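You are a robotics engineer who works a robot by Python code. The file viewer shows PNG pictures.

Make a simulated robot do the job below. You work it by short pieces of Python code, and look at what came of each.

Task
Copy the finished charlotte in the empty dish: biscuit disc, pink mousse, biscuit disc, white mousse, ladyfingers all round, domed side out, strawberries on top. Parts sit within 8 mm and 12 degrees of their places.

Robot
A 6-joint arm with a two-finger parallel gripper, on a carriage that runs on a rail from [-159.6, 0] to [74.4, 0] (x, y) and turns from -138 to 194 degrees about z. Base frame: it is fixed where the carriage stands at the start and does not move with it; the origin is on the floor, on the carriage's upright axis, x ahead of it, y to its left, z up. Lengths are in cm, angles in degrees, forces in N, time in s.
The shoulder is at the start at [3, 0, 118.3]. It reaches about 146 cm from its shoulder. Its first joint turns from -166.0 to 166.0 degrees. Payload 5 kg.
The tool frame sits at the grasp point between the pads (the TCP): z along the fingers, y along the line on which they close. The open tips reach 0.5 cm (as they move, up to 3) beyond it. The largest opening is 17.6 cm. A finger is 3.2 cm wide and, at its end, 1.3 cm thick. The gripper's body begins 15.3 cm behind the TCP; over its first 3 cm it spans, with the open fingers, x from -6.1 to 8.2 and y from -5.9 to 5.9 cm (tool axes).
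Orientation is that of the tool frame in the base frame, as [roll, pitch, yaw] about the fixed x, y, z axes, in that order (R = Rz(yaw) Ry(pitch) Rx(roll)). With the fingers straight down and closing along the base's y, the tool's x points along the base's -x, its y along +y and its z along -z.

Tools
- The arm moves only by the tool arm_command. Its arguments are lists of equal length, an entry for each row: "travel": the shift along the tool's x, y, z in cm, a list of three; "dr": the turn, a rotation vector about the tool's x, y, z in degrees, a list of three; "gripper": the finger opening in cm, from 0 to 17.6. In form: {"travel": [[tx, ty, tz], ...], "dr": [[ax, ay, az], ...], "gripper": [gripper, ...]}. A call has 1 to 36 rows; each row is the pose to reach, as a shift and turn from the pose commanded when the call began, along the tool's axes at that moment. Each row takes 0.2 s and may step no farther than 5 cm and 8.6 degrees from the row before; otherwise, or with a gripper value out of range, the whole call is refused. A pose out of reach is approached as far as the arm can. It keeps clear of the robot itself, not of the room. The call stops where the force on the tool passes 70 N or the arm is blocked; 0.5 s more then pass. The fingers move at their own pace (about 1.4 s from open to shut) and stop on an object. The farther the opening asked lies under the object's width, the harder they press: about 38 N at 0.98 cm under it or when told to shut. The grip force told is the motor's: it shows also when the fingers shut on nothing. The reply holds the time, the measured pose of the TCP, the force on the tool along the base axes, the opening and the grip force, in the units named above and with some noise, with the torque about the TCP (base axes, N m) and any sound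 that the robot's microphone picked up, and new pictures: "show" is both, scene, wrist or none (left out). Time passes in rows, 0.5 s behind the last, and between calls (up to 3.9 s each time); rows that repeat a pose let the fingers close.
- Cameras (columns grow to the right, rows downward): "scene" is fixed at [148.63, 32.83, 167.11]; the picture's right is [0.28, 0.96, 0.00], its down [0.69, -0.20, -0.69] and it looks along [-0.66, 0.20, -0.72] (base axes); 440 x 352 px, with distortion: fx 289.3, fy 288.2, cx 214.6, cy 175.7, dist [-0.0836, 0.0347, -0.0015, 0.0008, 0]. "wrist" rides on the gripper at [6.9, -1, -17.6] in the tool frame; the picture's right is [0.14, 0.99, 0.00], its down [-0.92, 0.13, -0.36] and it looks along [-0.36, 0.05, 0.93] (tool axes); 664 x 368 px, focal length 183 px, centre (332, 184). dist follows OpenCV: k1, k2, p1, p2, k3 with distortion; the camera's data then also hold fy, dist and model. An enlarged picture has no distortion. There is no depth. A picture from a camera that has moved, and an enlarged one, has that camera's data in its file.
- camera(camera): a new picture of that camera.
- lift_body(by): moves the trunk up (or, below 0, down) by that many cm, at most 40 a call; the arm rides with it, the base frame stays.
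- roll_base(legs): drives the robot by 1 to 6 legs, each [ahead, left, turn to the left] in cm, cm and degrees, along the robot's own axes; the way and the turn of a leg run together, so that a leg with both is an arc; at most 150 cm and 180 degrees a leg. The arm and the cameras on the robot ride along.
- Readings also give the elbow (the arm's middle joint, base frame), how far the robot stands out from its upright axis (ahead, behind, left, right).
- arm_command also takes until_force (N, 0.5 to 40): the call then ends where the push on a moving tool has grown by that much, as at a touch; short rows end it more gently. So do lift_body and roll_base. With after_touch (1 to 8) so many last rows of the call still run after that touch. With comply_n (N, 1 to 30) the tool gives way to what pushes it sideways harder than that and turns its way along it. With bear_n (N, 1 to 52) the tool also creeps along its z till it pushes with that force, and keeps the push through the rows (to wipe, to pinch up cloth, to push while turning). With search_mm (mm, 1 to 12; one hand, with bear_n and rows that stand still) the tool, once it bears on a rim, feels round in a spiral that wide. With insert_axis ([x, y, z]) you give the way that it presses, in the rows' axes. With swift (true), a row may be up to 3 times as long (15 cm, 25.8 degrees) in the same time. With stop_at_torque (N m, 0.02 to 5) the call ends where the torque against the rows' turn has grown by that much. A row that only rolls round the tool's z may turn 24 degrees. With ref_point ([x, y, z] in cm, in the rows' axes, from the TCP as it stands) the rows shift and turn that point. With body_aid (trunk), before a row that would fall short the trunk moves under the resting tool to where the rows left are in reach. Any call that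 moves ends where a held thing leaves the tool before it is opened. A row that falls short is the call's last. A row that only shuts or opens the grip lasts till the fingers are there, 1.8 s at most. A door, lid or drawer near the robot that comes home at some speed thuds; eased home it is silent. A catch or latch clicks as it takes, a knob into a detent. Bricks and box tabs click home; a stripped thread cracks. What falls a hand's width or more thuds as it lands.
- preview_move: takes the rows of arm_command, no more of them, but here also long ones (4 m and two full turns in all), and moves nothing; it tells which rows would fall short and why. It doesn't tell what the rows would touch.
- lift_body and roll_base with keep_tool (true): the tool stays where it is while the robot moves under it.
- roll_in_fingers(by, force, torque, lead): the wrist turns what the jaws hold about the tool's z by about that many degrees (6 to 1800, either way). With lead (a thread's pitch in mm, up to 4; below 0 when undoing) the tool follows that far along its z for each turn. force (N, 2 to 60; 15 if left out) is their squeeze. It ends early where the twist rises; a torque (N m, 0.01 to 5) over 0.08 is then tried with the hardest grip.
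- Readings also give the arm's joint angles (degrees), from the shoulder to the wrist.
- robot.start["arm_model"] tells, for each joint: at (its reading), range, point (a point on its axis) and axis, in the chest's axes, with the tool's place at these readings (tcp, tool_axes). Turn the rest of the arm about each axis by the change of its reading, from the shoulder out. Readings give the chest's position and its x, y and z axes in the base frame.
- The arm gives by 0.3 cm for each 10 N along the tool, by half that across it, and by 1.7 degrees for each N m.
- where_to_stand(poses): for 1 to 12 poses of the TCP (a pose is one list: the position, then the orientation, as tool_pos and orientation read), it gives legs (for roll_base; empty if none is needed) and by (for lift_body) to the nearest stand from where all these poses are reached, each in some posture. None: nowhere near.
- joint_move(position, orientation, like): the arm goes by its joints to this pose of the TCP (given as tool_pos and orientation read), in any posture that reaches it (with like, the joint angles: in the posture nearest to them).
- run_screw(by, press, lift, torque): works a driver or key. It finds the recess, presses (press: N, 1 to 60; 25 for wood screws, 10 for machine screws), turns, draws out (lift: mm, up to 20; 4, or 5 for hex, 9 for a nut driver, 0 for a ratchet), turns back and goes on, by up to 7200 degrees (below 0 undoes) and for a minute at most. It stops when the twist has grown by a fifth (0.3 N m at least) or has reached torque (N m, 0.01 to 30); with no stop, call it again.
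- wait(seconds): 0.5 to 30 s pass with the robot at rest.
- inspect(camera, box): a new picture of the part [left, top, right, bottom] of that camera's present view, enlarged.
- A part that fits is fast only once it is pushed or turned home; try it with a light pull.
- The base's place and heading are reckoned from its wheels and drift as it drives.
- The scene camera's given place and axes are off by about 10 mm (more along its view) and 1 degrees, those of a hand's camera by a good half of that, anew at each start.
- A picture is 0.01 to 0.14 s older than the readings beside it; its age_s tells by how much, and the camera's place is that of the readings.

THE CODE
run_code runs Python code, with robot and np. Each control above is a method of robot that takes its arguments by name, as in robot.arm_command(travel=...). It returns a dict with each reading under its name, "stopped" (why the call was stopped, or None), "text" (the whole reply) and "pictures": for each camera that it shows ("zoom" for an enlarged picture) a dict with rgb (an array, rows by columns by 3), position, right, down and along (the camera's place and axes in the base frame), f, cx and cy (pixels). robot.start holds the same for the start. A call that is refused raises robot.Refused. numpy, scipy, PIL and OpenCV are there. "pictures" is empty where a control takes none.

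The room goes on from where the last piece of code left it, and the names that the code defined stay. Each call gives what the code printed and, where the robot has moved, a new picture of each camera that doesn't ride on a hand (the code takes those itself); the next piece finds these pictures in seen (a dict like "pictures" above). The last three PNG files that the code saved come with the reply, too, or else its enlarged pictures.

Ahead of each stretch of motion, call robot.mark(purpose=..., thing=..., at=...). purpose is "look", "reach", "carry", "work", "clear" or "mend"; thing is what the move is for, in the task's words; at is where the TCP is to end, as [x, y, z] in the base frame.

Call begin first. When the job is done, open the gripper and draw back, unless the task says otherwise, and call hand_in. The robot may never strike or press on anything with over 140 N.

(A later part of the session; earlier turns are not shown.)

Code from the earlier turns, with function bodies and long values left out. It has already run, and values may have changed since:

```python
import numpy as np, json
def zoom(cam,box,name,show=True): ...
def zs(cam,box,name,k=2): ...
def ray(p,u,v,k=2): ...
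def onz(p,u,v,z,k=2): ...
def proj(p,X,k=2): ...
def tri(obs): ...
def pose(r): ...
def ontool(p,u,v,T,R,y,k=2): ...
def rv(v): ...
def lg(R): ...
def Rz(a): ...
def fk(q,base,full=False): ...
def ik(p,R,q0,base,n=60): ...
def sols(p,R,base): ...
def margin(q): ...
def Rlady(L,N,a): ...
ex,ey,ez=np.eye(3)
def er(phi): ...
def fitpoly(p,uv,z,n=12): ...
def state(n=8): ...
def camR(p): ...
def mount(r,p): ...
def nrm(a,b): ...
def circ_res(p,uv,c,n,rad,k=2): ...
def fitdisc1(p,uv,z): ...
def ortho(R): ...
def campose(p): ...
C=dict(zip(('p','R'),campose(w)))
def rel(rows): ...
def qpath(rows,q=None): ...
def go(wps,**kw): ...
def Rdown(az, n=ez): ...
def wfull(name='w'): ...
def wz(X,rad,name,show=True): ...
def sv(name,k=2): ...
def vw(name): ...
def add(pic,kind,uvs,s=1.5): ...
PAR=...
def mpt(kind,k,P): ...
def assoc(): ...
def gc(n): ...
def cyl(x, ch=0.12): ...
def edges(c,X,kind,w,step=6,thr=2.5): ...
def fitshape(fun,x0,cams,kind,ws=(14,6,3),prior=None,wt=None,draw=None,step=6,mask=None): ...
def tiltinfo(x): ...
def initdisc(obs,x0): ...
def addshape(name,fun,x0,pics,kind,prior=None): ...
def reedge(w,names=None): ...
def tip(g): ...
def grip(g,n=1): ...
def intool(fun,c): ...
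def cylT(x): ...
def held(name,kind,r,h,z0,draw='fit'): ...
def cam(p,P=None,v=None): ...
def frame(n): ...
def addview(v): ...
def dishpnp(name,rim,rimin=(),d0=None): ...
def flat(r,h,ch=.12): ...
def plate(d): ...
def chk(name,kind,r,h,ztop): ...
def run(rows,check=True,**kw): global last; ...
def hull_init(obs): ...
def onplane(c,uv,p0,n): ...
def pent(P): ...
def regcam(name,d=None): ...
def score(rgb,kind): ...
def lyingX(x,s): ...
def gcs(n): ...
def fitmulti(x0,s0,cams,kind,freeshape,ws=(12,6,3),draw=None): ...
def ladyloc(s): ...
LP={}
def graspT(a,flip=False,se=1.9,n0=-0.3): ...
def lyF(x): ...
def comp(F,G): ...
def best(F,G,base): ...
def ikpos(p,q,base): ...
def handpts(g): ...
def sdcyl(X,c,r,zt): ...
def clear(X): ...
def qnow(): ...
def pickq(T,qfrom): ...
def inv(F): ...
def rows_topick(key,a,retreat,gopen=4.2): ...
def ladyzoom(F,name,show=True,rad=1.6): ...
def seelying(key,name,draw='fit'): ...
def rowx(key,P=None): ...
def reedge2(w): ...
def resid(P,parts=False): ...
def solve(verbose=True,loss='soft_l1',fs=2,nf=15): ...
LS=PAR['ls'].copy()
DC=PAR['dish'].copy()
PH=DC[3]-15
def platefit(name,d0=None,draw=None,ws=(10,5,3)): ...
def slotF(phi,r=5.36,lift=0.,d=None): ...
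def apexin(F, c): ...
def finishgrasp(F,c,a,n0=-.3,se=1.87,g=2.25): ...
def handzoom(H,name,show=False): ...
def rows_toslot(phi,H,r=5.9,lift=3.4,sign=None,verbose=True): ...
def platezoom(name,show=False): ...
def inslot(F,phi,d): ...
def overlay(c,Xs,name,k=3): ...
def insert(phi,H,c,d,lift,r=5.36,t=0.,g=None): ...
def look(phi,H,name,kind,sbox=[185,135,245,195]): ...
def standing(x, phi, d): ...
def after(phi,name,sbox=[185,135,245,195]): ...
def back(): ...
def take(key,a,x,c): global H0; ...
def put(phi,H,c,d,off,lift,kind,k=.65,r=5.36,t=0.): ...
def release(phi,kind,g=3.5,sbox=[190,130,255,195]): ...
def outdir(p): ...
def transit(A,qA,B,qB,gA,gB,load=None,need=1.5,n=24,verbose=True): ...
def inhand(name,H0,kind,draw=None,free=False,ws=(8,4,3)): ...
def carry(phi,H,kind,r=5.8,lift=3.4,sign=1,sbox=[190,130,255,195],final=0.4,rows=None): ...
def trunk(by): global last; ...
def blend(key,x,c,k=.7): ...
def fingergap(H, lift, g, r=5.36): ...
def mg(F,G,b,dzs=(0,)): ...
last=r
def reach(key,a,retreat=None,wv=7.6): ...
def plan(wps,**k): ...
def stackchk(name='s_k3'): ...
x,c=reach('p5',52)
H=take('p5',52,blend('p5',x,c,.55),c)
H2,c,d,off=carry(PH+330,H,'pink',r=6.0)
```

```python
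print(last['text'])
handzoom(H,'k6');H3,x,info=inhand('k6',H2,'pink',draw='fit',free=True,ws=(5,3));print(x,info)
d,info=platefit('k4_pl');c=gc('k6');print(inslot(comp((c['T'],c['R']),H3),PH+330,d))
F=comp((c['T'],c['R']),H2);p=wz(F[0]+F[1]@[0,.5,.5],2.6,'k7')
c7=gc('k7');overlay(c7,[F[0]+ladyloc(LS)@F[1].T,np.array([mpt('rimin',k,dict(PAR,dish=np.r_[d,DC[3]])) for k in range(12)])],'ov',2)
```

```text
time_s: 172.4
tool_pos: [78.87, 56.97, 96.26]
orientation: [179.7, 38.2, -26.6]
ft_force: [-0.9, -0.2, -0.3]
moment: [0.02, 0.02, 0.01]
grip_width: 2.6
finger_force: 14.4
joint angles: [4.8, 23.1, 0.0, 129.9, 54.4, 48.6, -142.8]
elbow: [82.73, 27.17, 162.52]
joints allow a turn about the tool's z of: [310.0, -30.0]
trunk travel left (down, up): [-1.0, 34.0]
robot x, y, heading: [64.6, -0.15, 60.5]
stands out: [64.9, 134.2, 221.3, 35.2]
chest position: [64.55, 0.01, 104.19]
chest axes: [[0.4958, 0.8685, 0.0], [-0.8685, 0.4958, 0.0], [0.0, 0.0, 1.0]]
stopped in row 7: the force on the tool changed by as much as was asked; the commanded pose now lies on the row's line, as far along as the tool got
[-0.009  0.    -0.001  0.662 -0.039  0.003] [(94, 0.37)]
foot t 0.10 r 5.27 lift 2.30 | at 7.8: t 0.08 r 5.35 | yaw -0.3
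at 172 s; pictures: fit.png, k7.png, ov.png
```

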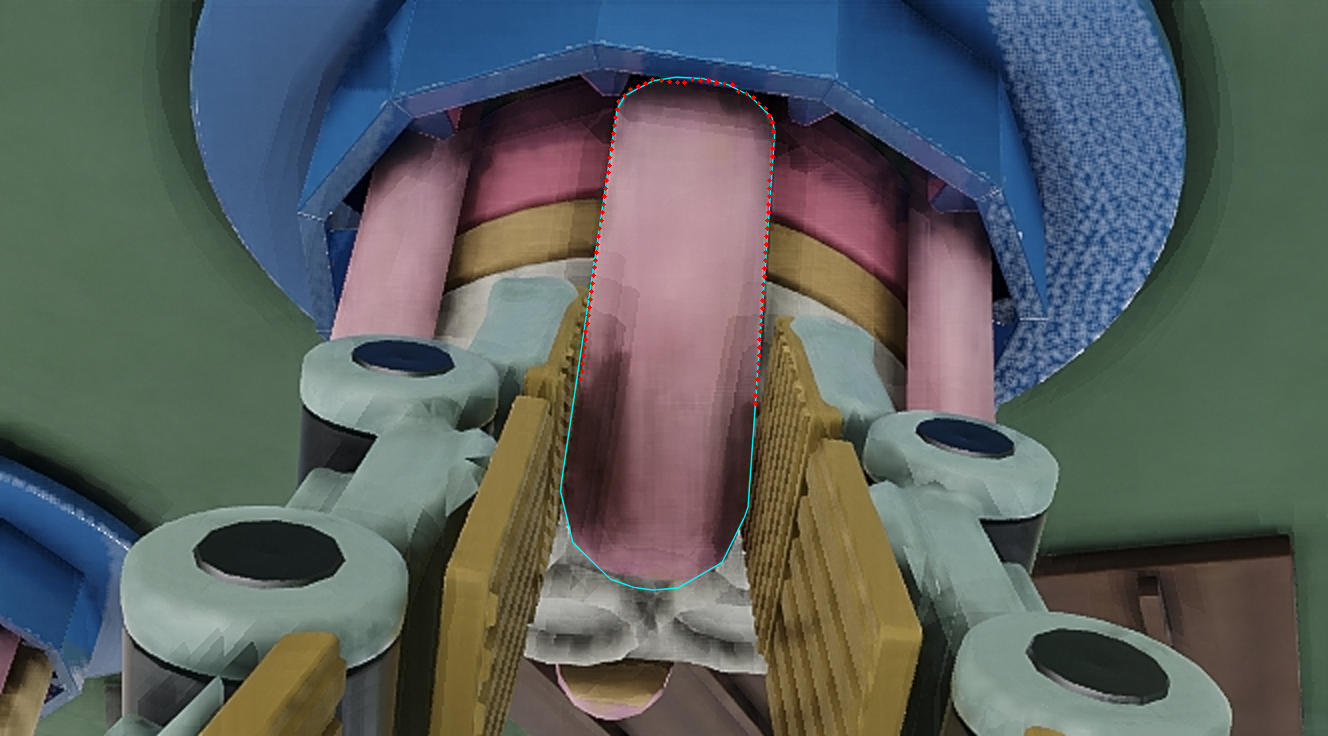

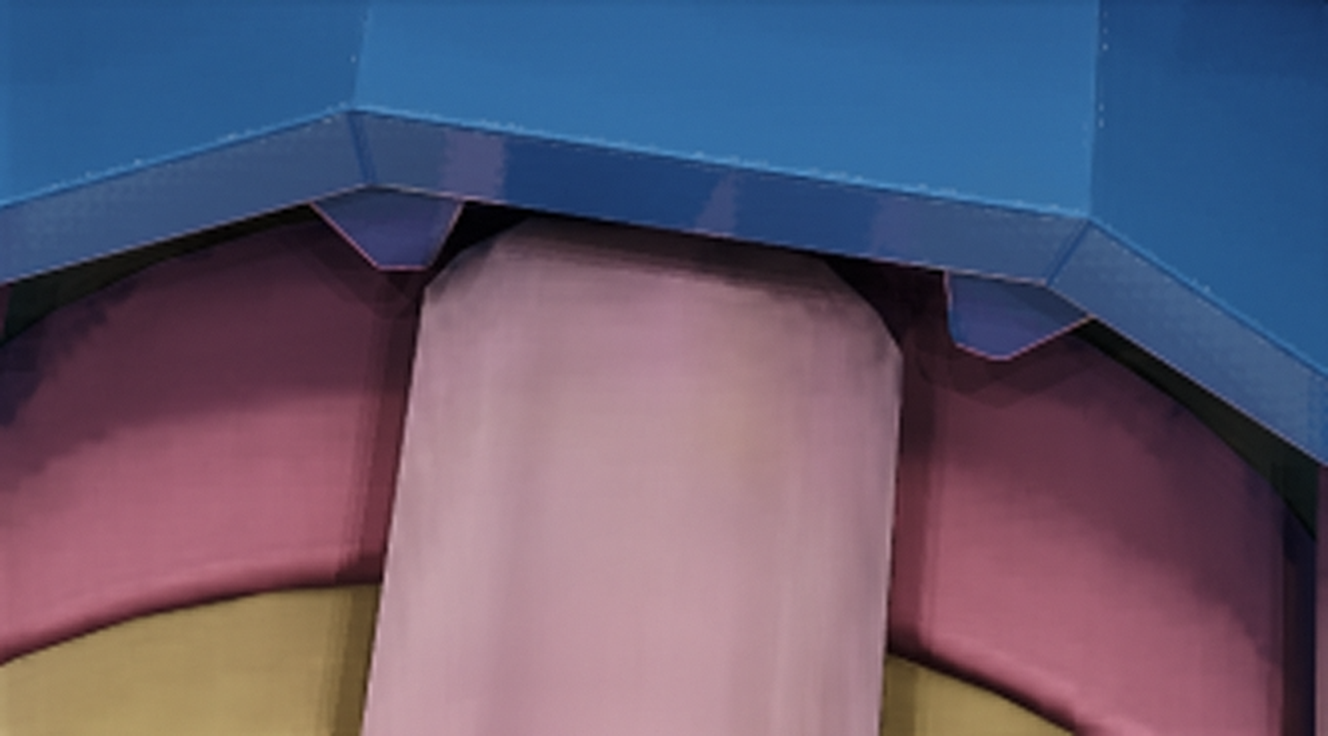

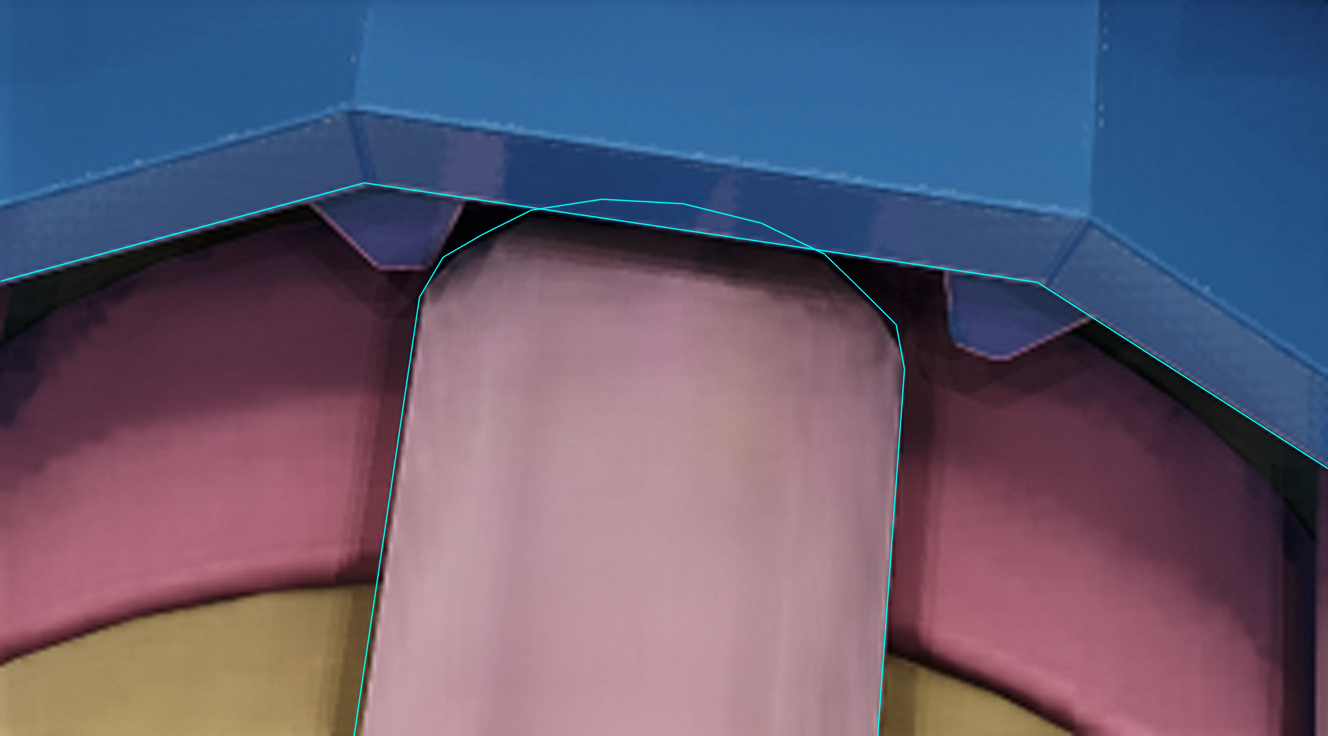

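```python
S=slotF(PH+330);dv=S[1]@np.array([-.09,0,.04])
go([(C['p']+dv+[0,0,-.2],C['R'],C['g']),(C['p']+dv+[0,0,-1.78],C['R'],C['g'])],v=.5,acc=.4,vend=.3,blend=.3,until_force=3)
platezoom('k4_pl');d2,info=platefit('k4_pl');c2=gc('k4_pl');print(inslot(comp((c2['T'],c2['R']),H2),PH+330,d2))
if not last['stopped']:release(PH+330,'pink')
```

```text
t 173.9 n 5 pos [78.82, 56.92, 94.33] err [-0.02, -0.09, 0.02] rot [0.08, -0.01, -0.18] g 2.6 14.3 F [-0.4, 0.1, -0.1] q [   5.   25.  131.   56.   48. -146.]  
foot t 0.00 r 5.46 lift 0.48 | at 7.8: t -0.01 r 5.46 | yaw -0.2
t 174.6 n 1 pos [78.79, 56.84, 94.37] err [0.01, -0.0, 0.03] rot [0.08, 0.01, -0.12] g 3.54 0.1 F [-0.3, -1.6, 0.0] q [   5.   25.  131.   56.   47. -145.]  
off [-0.156 -0.045  0.025]
at 175 s; pictures: scene, ov.png, s_tmp.png
```

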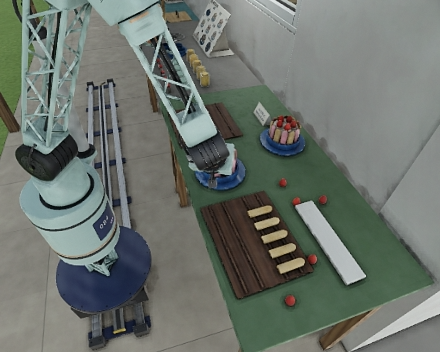

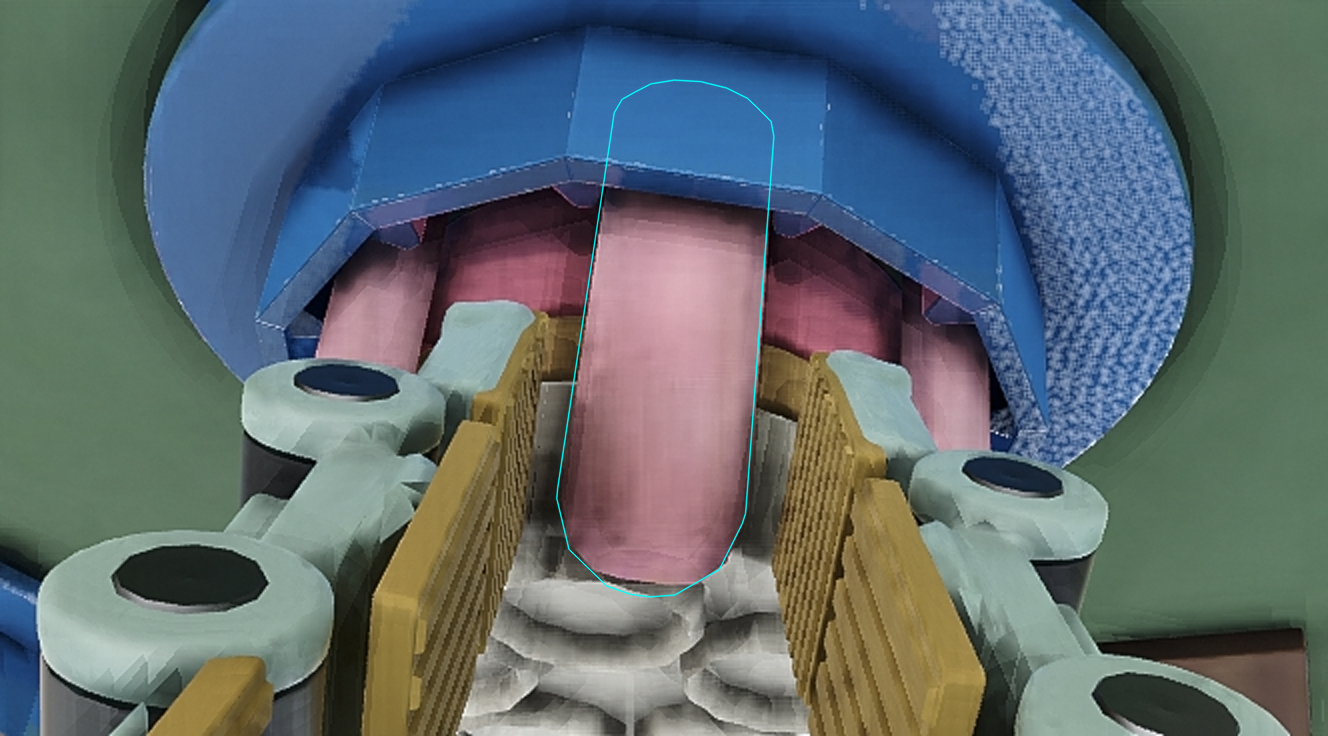

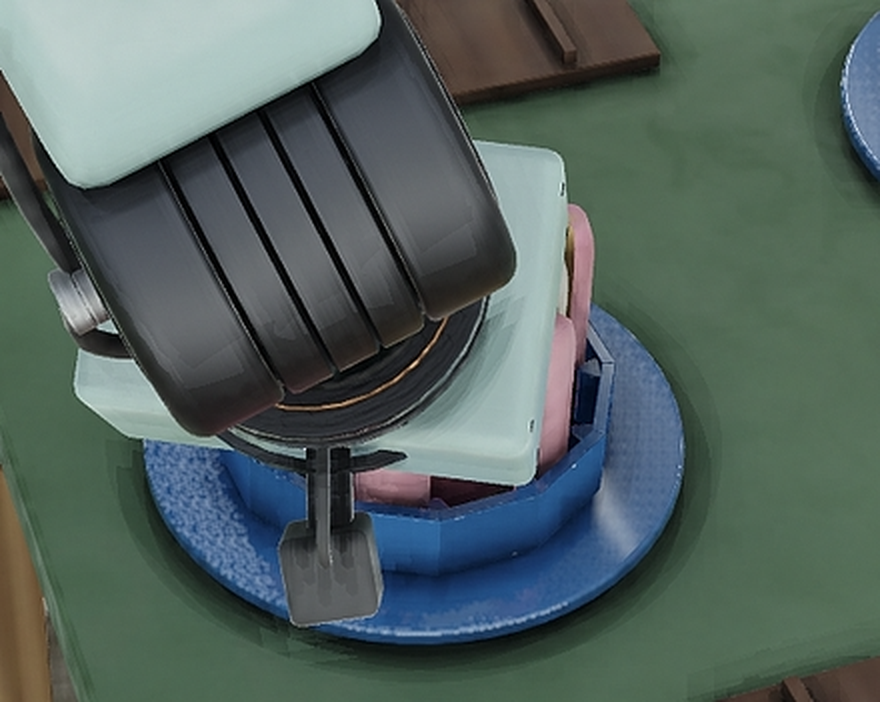

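```python
OFF=np.array([-.14,-.05,.0])
finishgrasp.__defaults__=(-.24,1.87,2.15)
def insert(phi,H,c,d,lift,r=5.36,t=0.,g=None):
    F=comp((c['T'],c['R']),H);S=slotF(phi,0,0,d);p=(F[0]-S[0])@S[1]
    dv=S[1]@np.array([t-p[0],0,r-p[2]]);assert np.linalg.norm(dv)<1.3
    dR=lg(S[1]@F[1].T);dR=dR if np.degrees(np.linalg.norm(dR))>.6 else dR*0;assert np.degrees(np.linalg.norm(dR))<6
    Rr=rv(dR);arm=c['T']-F[0];p1=C['p']+dv+Rr@arm-arm;R1=Rr@C['R'];g=C['g']
    rows=plan([(p1+[0,0,min(0,3.25-p[1])],R1,g)],v=.6,acc=.5,vend=.3)
    keep=dict(C);C['p'],C['R']=rows[-1][0],R1
    rows+=plan([(p1+[0,0,lift-p[1]],R1,g)],v=.5,acc=.3,vend=.3);C.update(keep)
    return run(rows,until_force=3.2)
x,c=reach('y1',56.5);assert np.abs(x-LP['y1'])[:3].max()<.6
H=take('y1',56.5,blend('y1',x,c,.55),c)
print([(l,round(fingergap(H,l,3.3),2)) for l in(1.8,1.9,2.0)])
H2,c,d,off=carry(PH+300,H,'yellow',r=6.1)
```

```text
path 23 (np.float64(1.5), 0, 0) clear 1.8
t 180.2 n 24 pos [95.16, 71.55, 88.93] err [-0.11, 0.03, 0.08] rot [-0.13, 0.08, 0.05] g 4.12 0.1 F [-0.2, -1.4, 0.2] q [-14.  62.  63. -16. 109. -16.]  
seen [95.753 62.653 85.604  2.66 ] [(152, 0.31)] vs expected [ 0.225 -0.14   0.005  0.265]
apex [-0.172  1.622  0.401] move [ 0.176 -0.081 -0.641]
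t 181.5 n 4 pos [95.18, 71.51, 88.34] err [-0.12, -0.06, 0.15] rot [-0.05, 0.14, 0.03] g 2.59 14.9 F [0.0, 0.1, -0.2] q [-13.  62.  63. -16. 109. -16.]  
in hand [ 0.016  0.036 -0.073  0.001 -0.019  0.021] [(113, 0.5)]
[(1.8, np.float64(0.04)), (1.9, np.float64(0.14)), (2.0, np.float64(0.22))]
t 186.6 n 24 pos [76.44, 53.14, 97.37] err [-0.08, -0.11, -0.08] rot [-0.03, 0.1, -0.05] g 2.59 14.9 F [-0.2, 0.7, -0.5] q [   1.   13.  145.   79.   31. -137.]  
slip [-0.009  0.    -0.     0.221 -0.008 -0.033] [(96, 0.25)]
dish [71.578 60.269 87.913] [(123, 0.24)] off [-0.175 -0.074 -0.002]
foot t -0.05 r 6.10 lift 3.40 | at 7.8: t -0.04 r 6.10 | yaw -0.1
foot t -0.07 r 6.07 lift 3.40 | at 7.8: t -0.05 r 6.10 | yaw -0.1
at 187 s; pictures: scene, fit2.png, fit.png, s_k3.png
```

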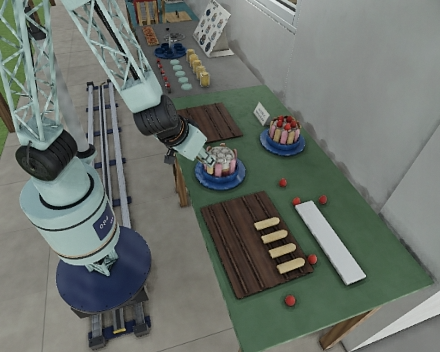

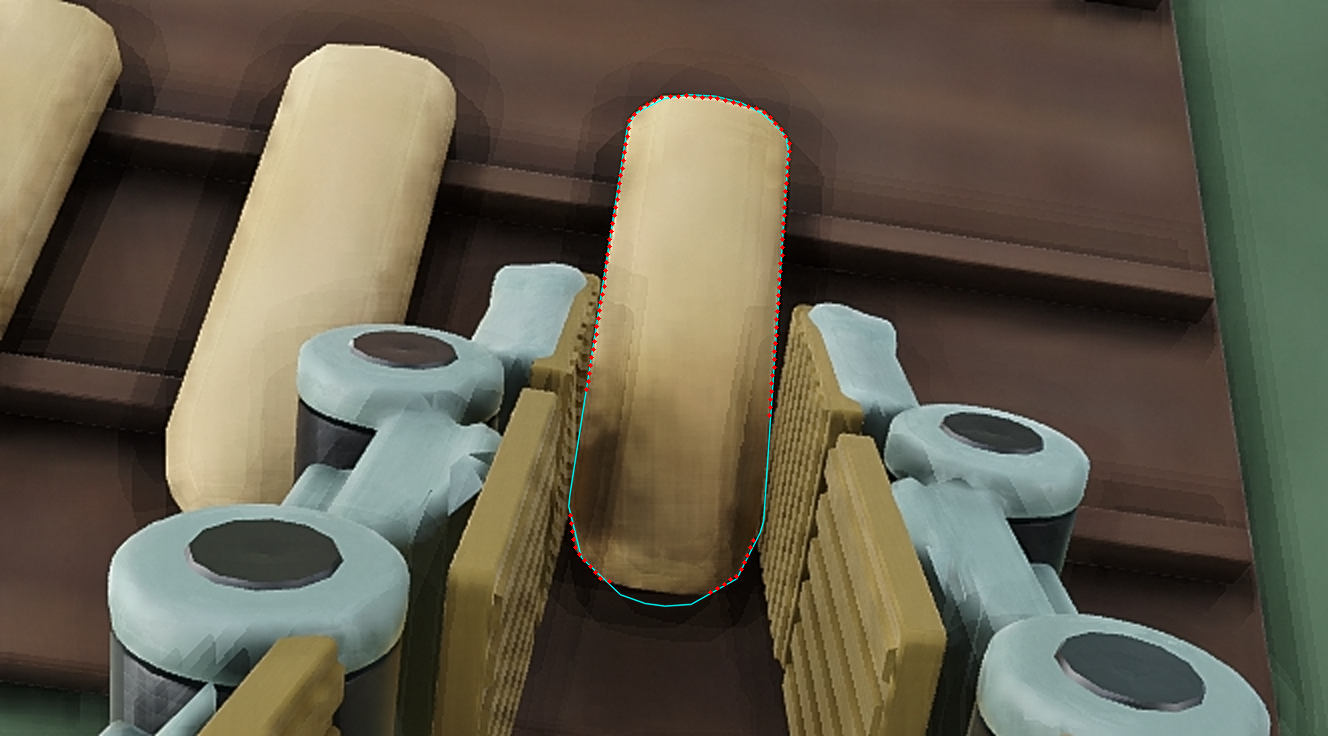

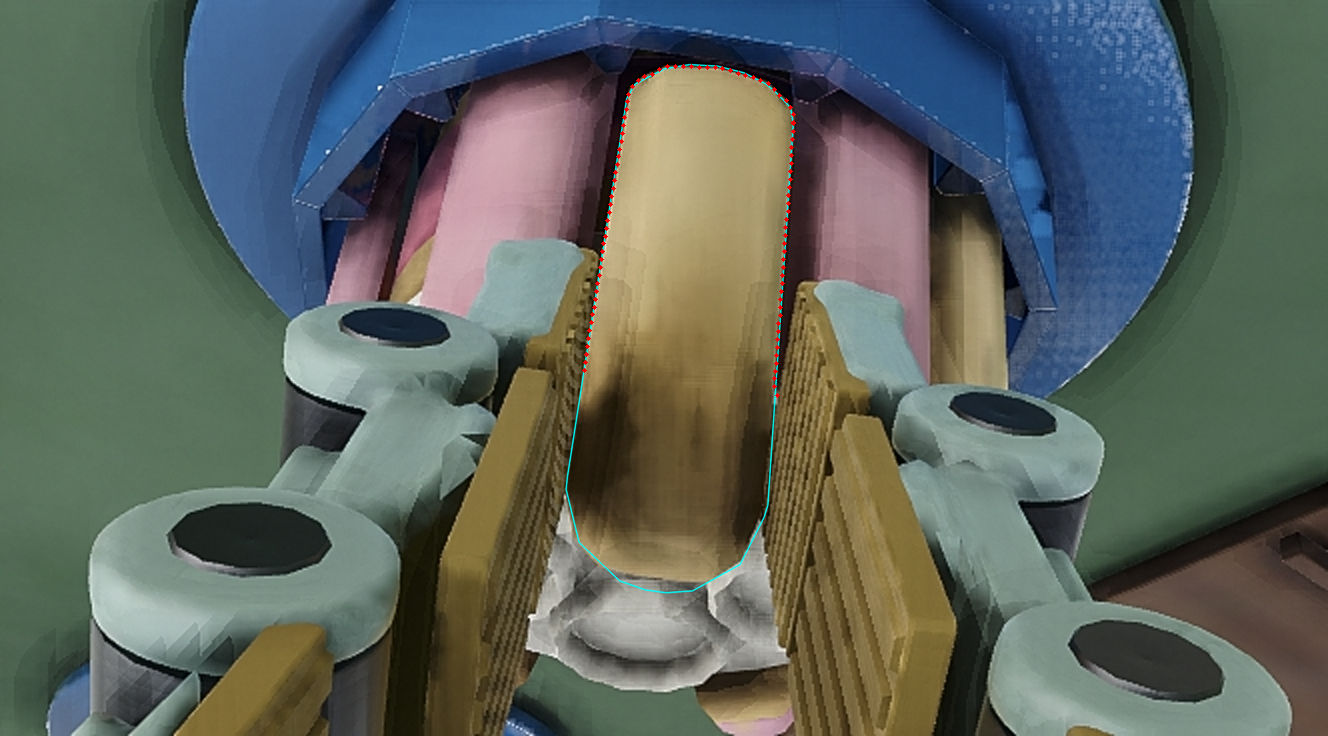

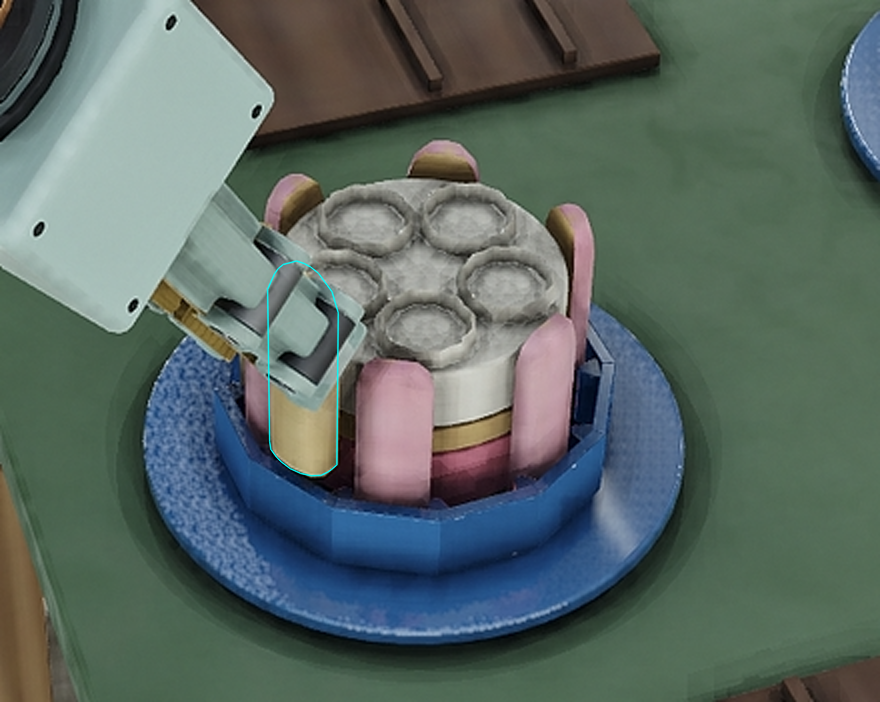

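```python
def puty(phi,H,c,d,off,lift,t=0.,r=5.38,k=.6):
    ok=put(phi,H,c,d,off,lift,'yellow',k=k,r=r,t=t)
    d2,_=platefit('k4_pl');c2=gc('k4_pl');F=comp((c2['T'],c2['R']),H);S=slotF(phi,0,0,d2);p=(F[0]-S[0])@S[1]
    if ok and abs(p[0]-t)<.14 and 5.22<p[2]<5.52 and p[1]<2.25:release(phi,'yellow',g=3.3)
    else:handzoom(H,'k4',True)
puty(PH+300,H2,c,d,off,1.92)
```

```text
t 188.5 n 7 pos [76.18, 53.58, 95.94] err [0.04, 0.03, 0.17] rot [0.22, 0.09, -0.2] g 2.59 14.6 F [0.0, -0.5, -0.6] q [   0.   14.  145.   83.   30. -141.]  
foot t -0.04 r 5.40 lift 2.07 | at 7.8: t -0.05 r 5.46 | yaw -0.2 off [-0.197 -0.144  0.137]
t 189.1 n 1 pos [76.17, 53.57, 95.92] err [0.03, 0.02, 0.16] rot [0.22, 0.09, -0.19] g 3.33 0.1 F [0.1, -0.4, -0.4] q [   0.   14.  145.   83.   30. -141.]  
off [-0.205 -0.107  0.082]
at 189 s; pictures: scene, ov.png, s_tmp.png
```

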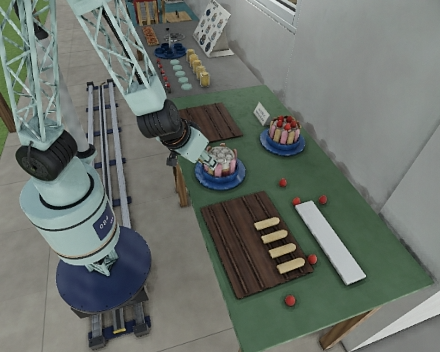

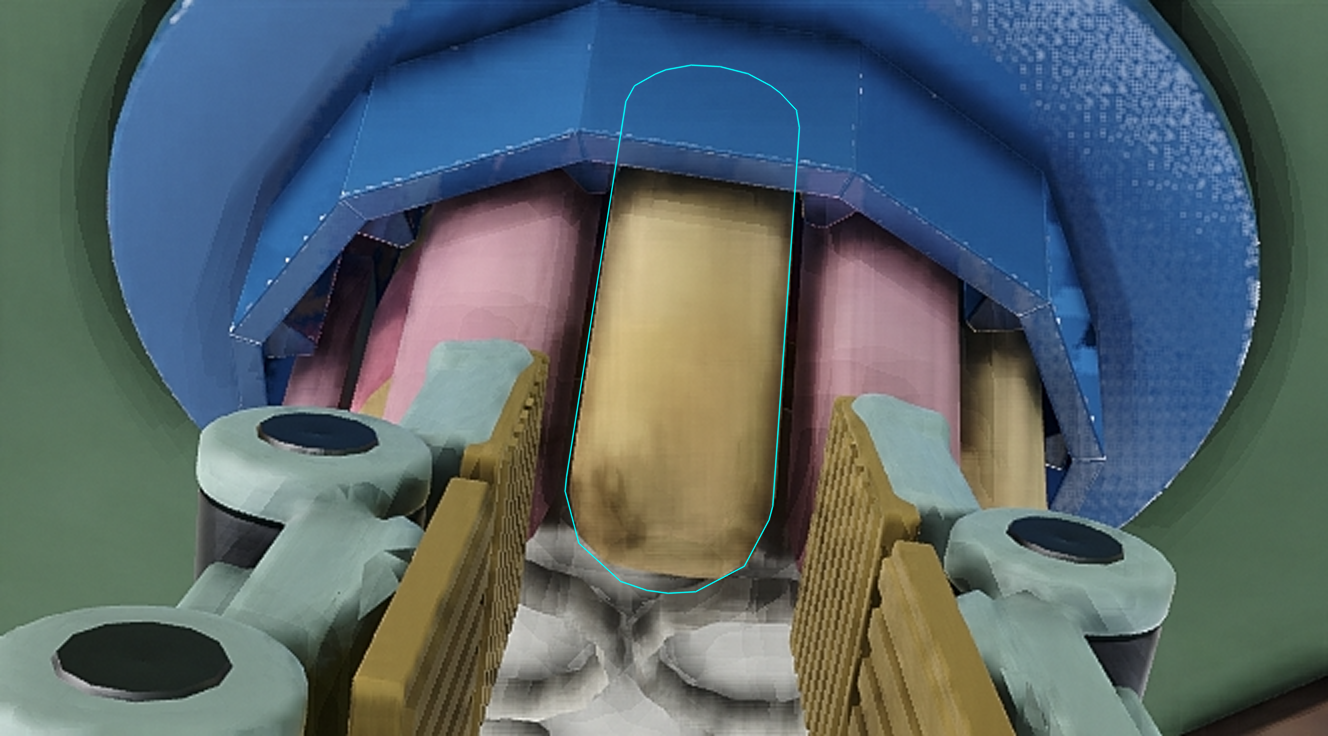

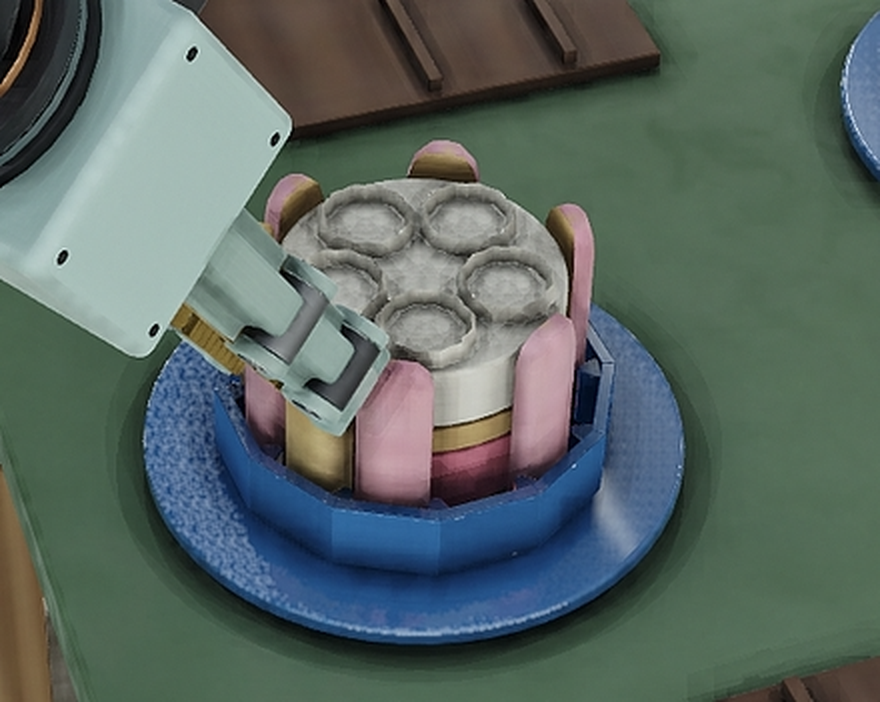

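```python
OFF=np.array([-.18,-.04,.03])
x,c=reach('y2',52,retreat=er(PH+300)*.7+ez*3);assert np.abs(x-LP['y2'])[:3].max()<.6
H=take('y2',52,blend('y2',x,c,.55),c)
print([(l,round(fingergap(H,l,3.3),2)) for l in(1.8,1.9,2.0)])
H2,c,d,off=carry(PH+60,H,'yellow',r=6.1)
```

```text
path 32 (np.float64(1.5), 0, 0) clear 1.9
t 194.2 n 23 pos [100.64, 71.68, 89.1] err [0.08, -0.04, 0.14] rot [-0.28, 0.08, -0.0] g 4.11 0.1 F [-0.7, -1.0, -0.9] q [-10.  61.  62. -18. 106. -19.]  
seen [101.184  62.788  85.522   2.429] [(154, 0.25)] vs expected [ 0.038 -0.149 -0.111  0.034]
apex [-0.032  1.597  0.467] move [ 0.035 -0.084 -0.707]
t 195.6 n 4 pos [100.8, 71.46, 88.26] err [0.04, -0.14, 0.12] rot [-0.11, 0.04, 0.04] g 2.6 14.9 F [-1.3, 0.0, 1.2] q [-10.  62.  62. -18. 105. -19.]  
in hand [ 0.059  0.076 -0.002 -0.004 -0.007  0.225] [(112, 0.45)]
[(1.8, np.float64(-0.01)), (1.9, np.float64(0.06)), (2.0, np.float64(0.12))]
t 201.8 n 29 pos [75.73, 68.52, 97.18] err [0.11, 0.19, 0.15] rot [0.1, -0.18, -0.21] g 2.6 14.8 F [-0.1, -0.5, -0.2] q [ -17.   42.   87.    8.   88. -169.]  
slip [-0.     0.    -0.    -0.22  -0.004  0.052] [(90, 0.43)]
dish [71.616 60.493 87.968] [(140, 0.26)] off [-0.022  0.004  0.171]
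foot t -0.13 r 6.23 lift 3.53 | at 7.8: t -0.11 r 6.21 | yaw -0.2
foot t -0.12 r 6.26 lift 3.53 | at 7.8: t -0.11 r 6.21 | yaw -0.2
at 202 s; pictures: scene, fit2.png, fit.png, s_k3.png
```

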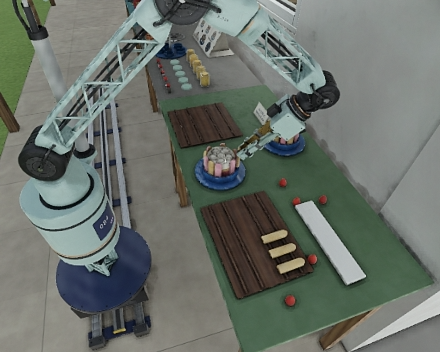

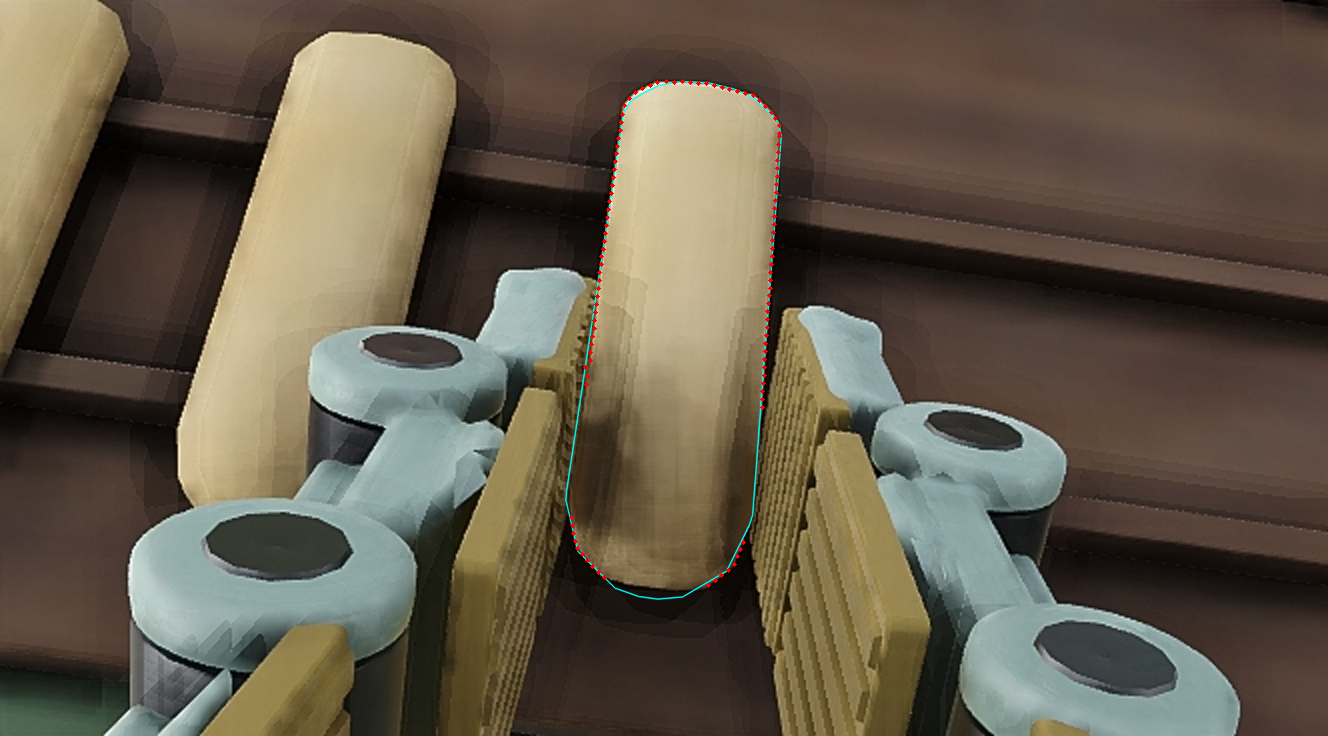

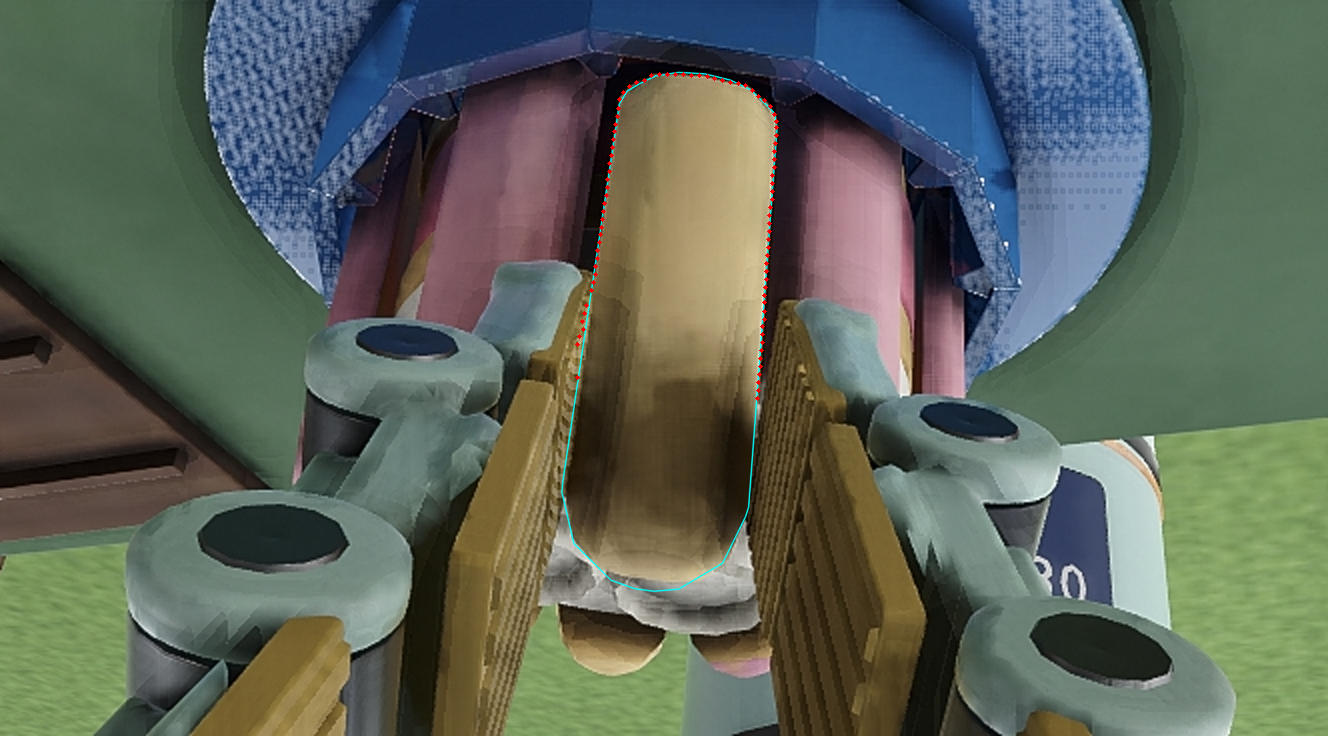

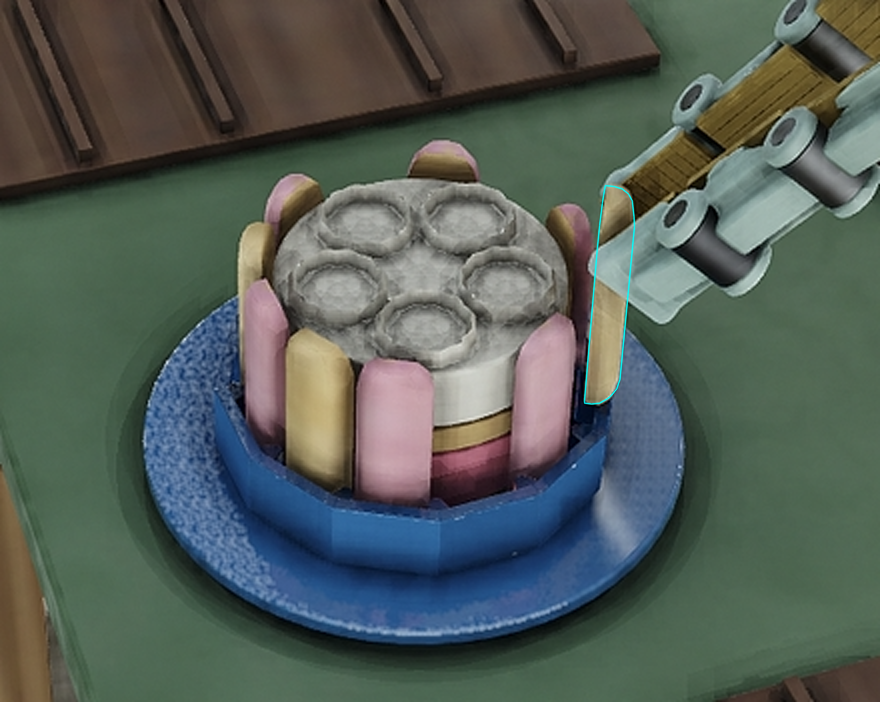

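```python
OFF=np.array([-.12,-.06,.06])
puty(PH+60,H,c,d,off,2.02,t=-.03,r=5.39,k=.55)
```

```text
t 203.7 n 7 pos [75.16, 67.85, 95.63] err [-0.08, 0.06, 0.1] rot [0.23, -0.09, -0.02] g 2.6 14.9 F [1.4, -0.6, 1.0] q [ -18.   42.   89.    8.   86. -169.]  
foot t 0.08 r 5.36 lift 1.92 | at 7.8: t 0.07 r 5.32 | yaw -0.0 off [-0.172 -0.021  0.023]
t 204.6 n 1 pos [75.07, 67.76, 95.76] err [-0.05, 0.06, 0.01] rot [0.22, 0.06, 0.08] g 3.32 0.1 F [0.2, -0.2, 0.6] q [ -18.   42.   89.    8.   86. -169.]  
off [-0.247  0.027  0.021]
at 205 s; pictures: scene, ov.png, s_tmp.png
```

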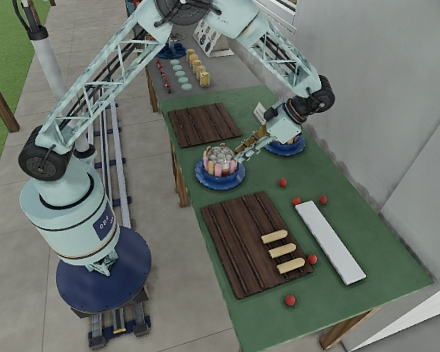

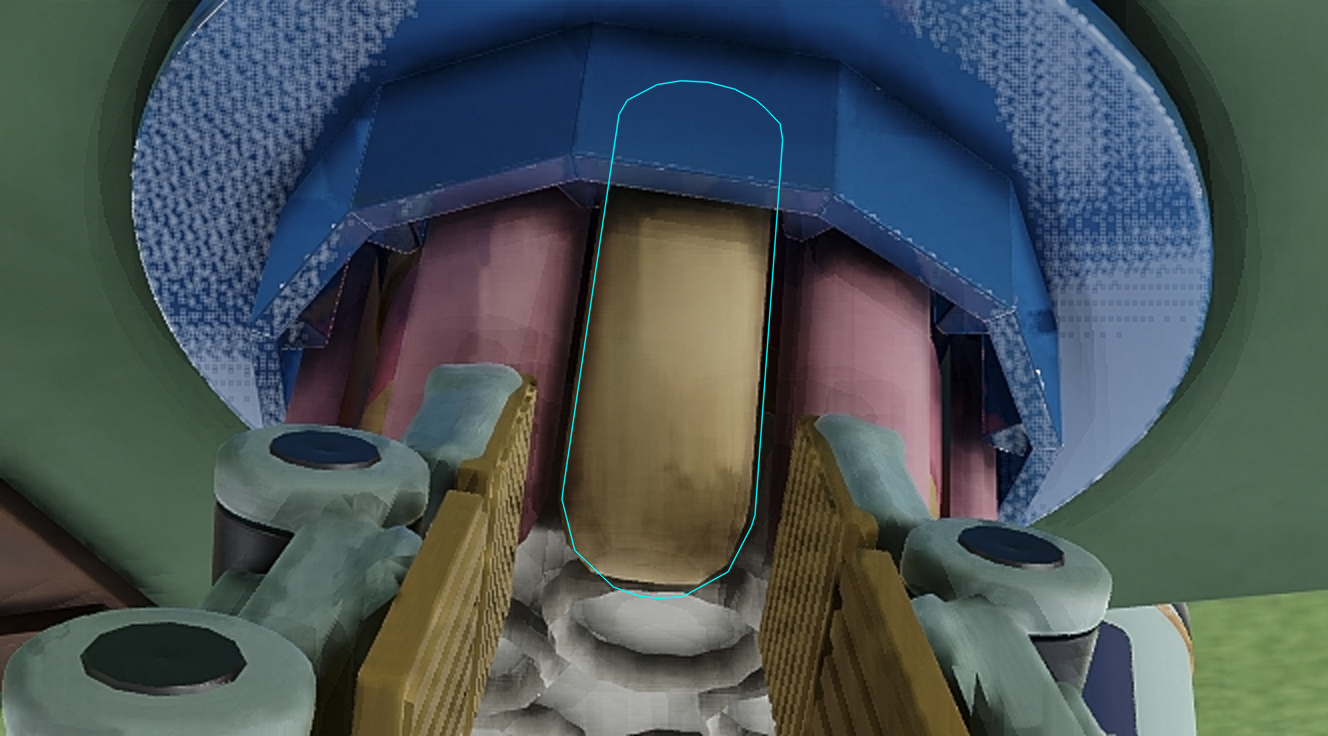

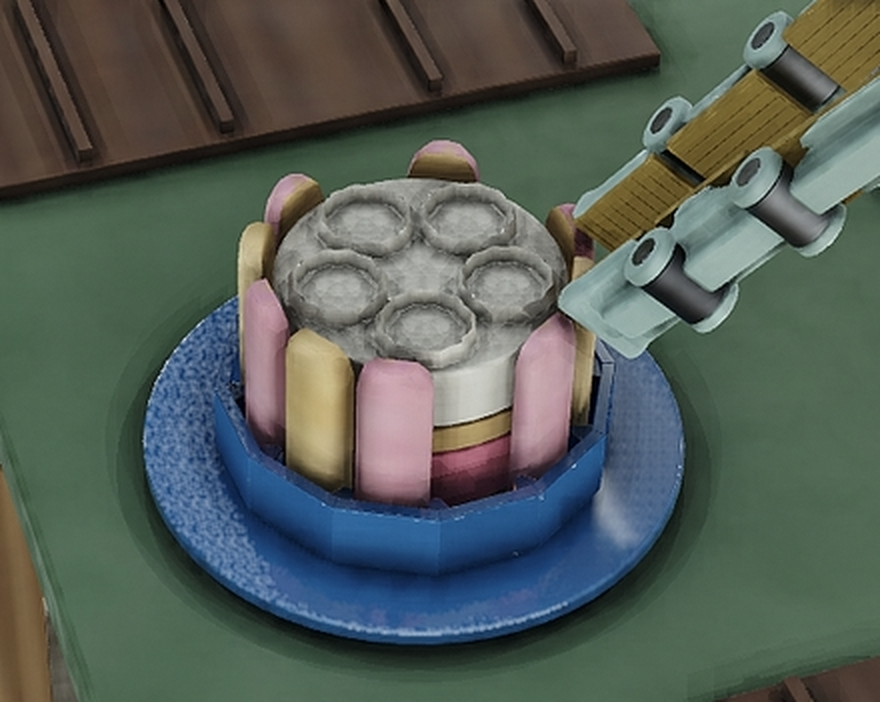

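```python
OFF=np.array([-.17,-.03,.04])
x,c=reach('y3',50);assert np.abs(x-LP['y3'])[:3].max()<.6
H=take('y3',50,blend('y3',x,c,.55),c)
print([(l,round(fingergap(H,l,3.3),2)) for l in(1.8,1.9,2.0)])
H2,c,d,off=carry(PH+120,H,'yellow',r=6.1)
```

```text
path 31 (np.float64(0.0), 0, 0) clear 1.8
t 210.9 n 29 pos [106.1, 71.75, 89.2] err [-0.07, 0.08, 0.22] rot [-0.3, 0.18, -0.1] g 4.24 0.1 F [-0.6, 0.5, -0.1] q [ -7.  62.  58. -19. 106. -22.]  
seen [106.482  63.054  85.616   2.494] [(158, 0.25)] vs expected [ 0.109 -0.211 -0.086  0.099]
apex [-0.094  1.544  0.454] move [ 0.099 -0.12  -0.694]
t 212.4 n 4 pos [106.06, 71.65, 88.34] err [-0.13, 0.09, 0.2] rot [0.15, 0.15, -0.1] g 2.6 15.4 F [0.2, -0.1, 0.3] q [ -7.  62.  59. -19. 105. -22.]  
in hand [ 0.044  0.007 -0.021 -0.008 -0.006  0.062] [(113, 0.25)]
[(1.8, np.float64(0.05)), (1.9, np.float64(0.12)), (2.0, np.float64(0.2))]
t 218.7 n 29 pos [66.73, 67.77, 97.13] err [-0.07, 0.02, 0.01] rot [-0.0, 0.29, 0.02] g 2.6 14.9 F [0.4, -0.9, -0.6] q [-37.  41.  91. -16.  85. 161.]  
slip [ 0.001  0.    -0.     0.053 -0.009  0.003] [(94, 0.29)]
dish [71.496 60.383 88.013] [(131, 0.32)] off [-0.08  -0.059 -0.014]
foot t -0.02 r 6.05 lift 3.34 | at 7.8: t -0.06 r 6.03 | yaw 0.0
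foot t -0.02 r 6.04 lift 3.34 | at 7.8: t -0.06 r 6.03 | yaw 0.0
at 219 s; pictures: scene, fit2.png, fit.png, s_k3.png
```

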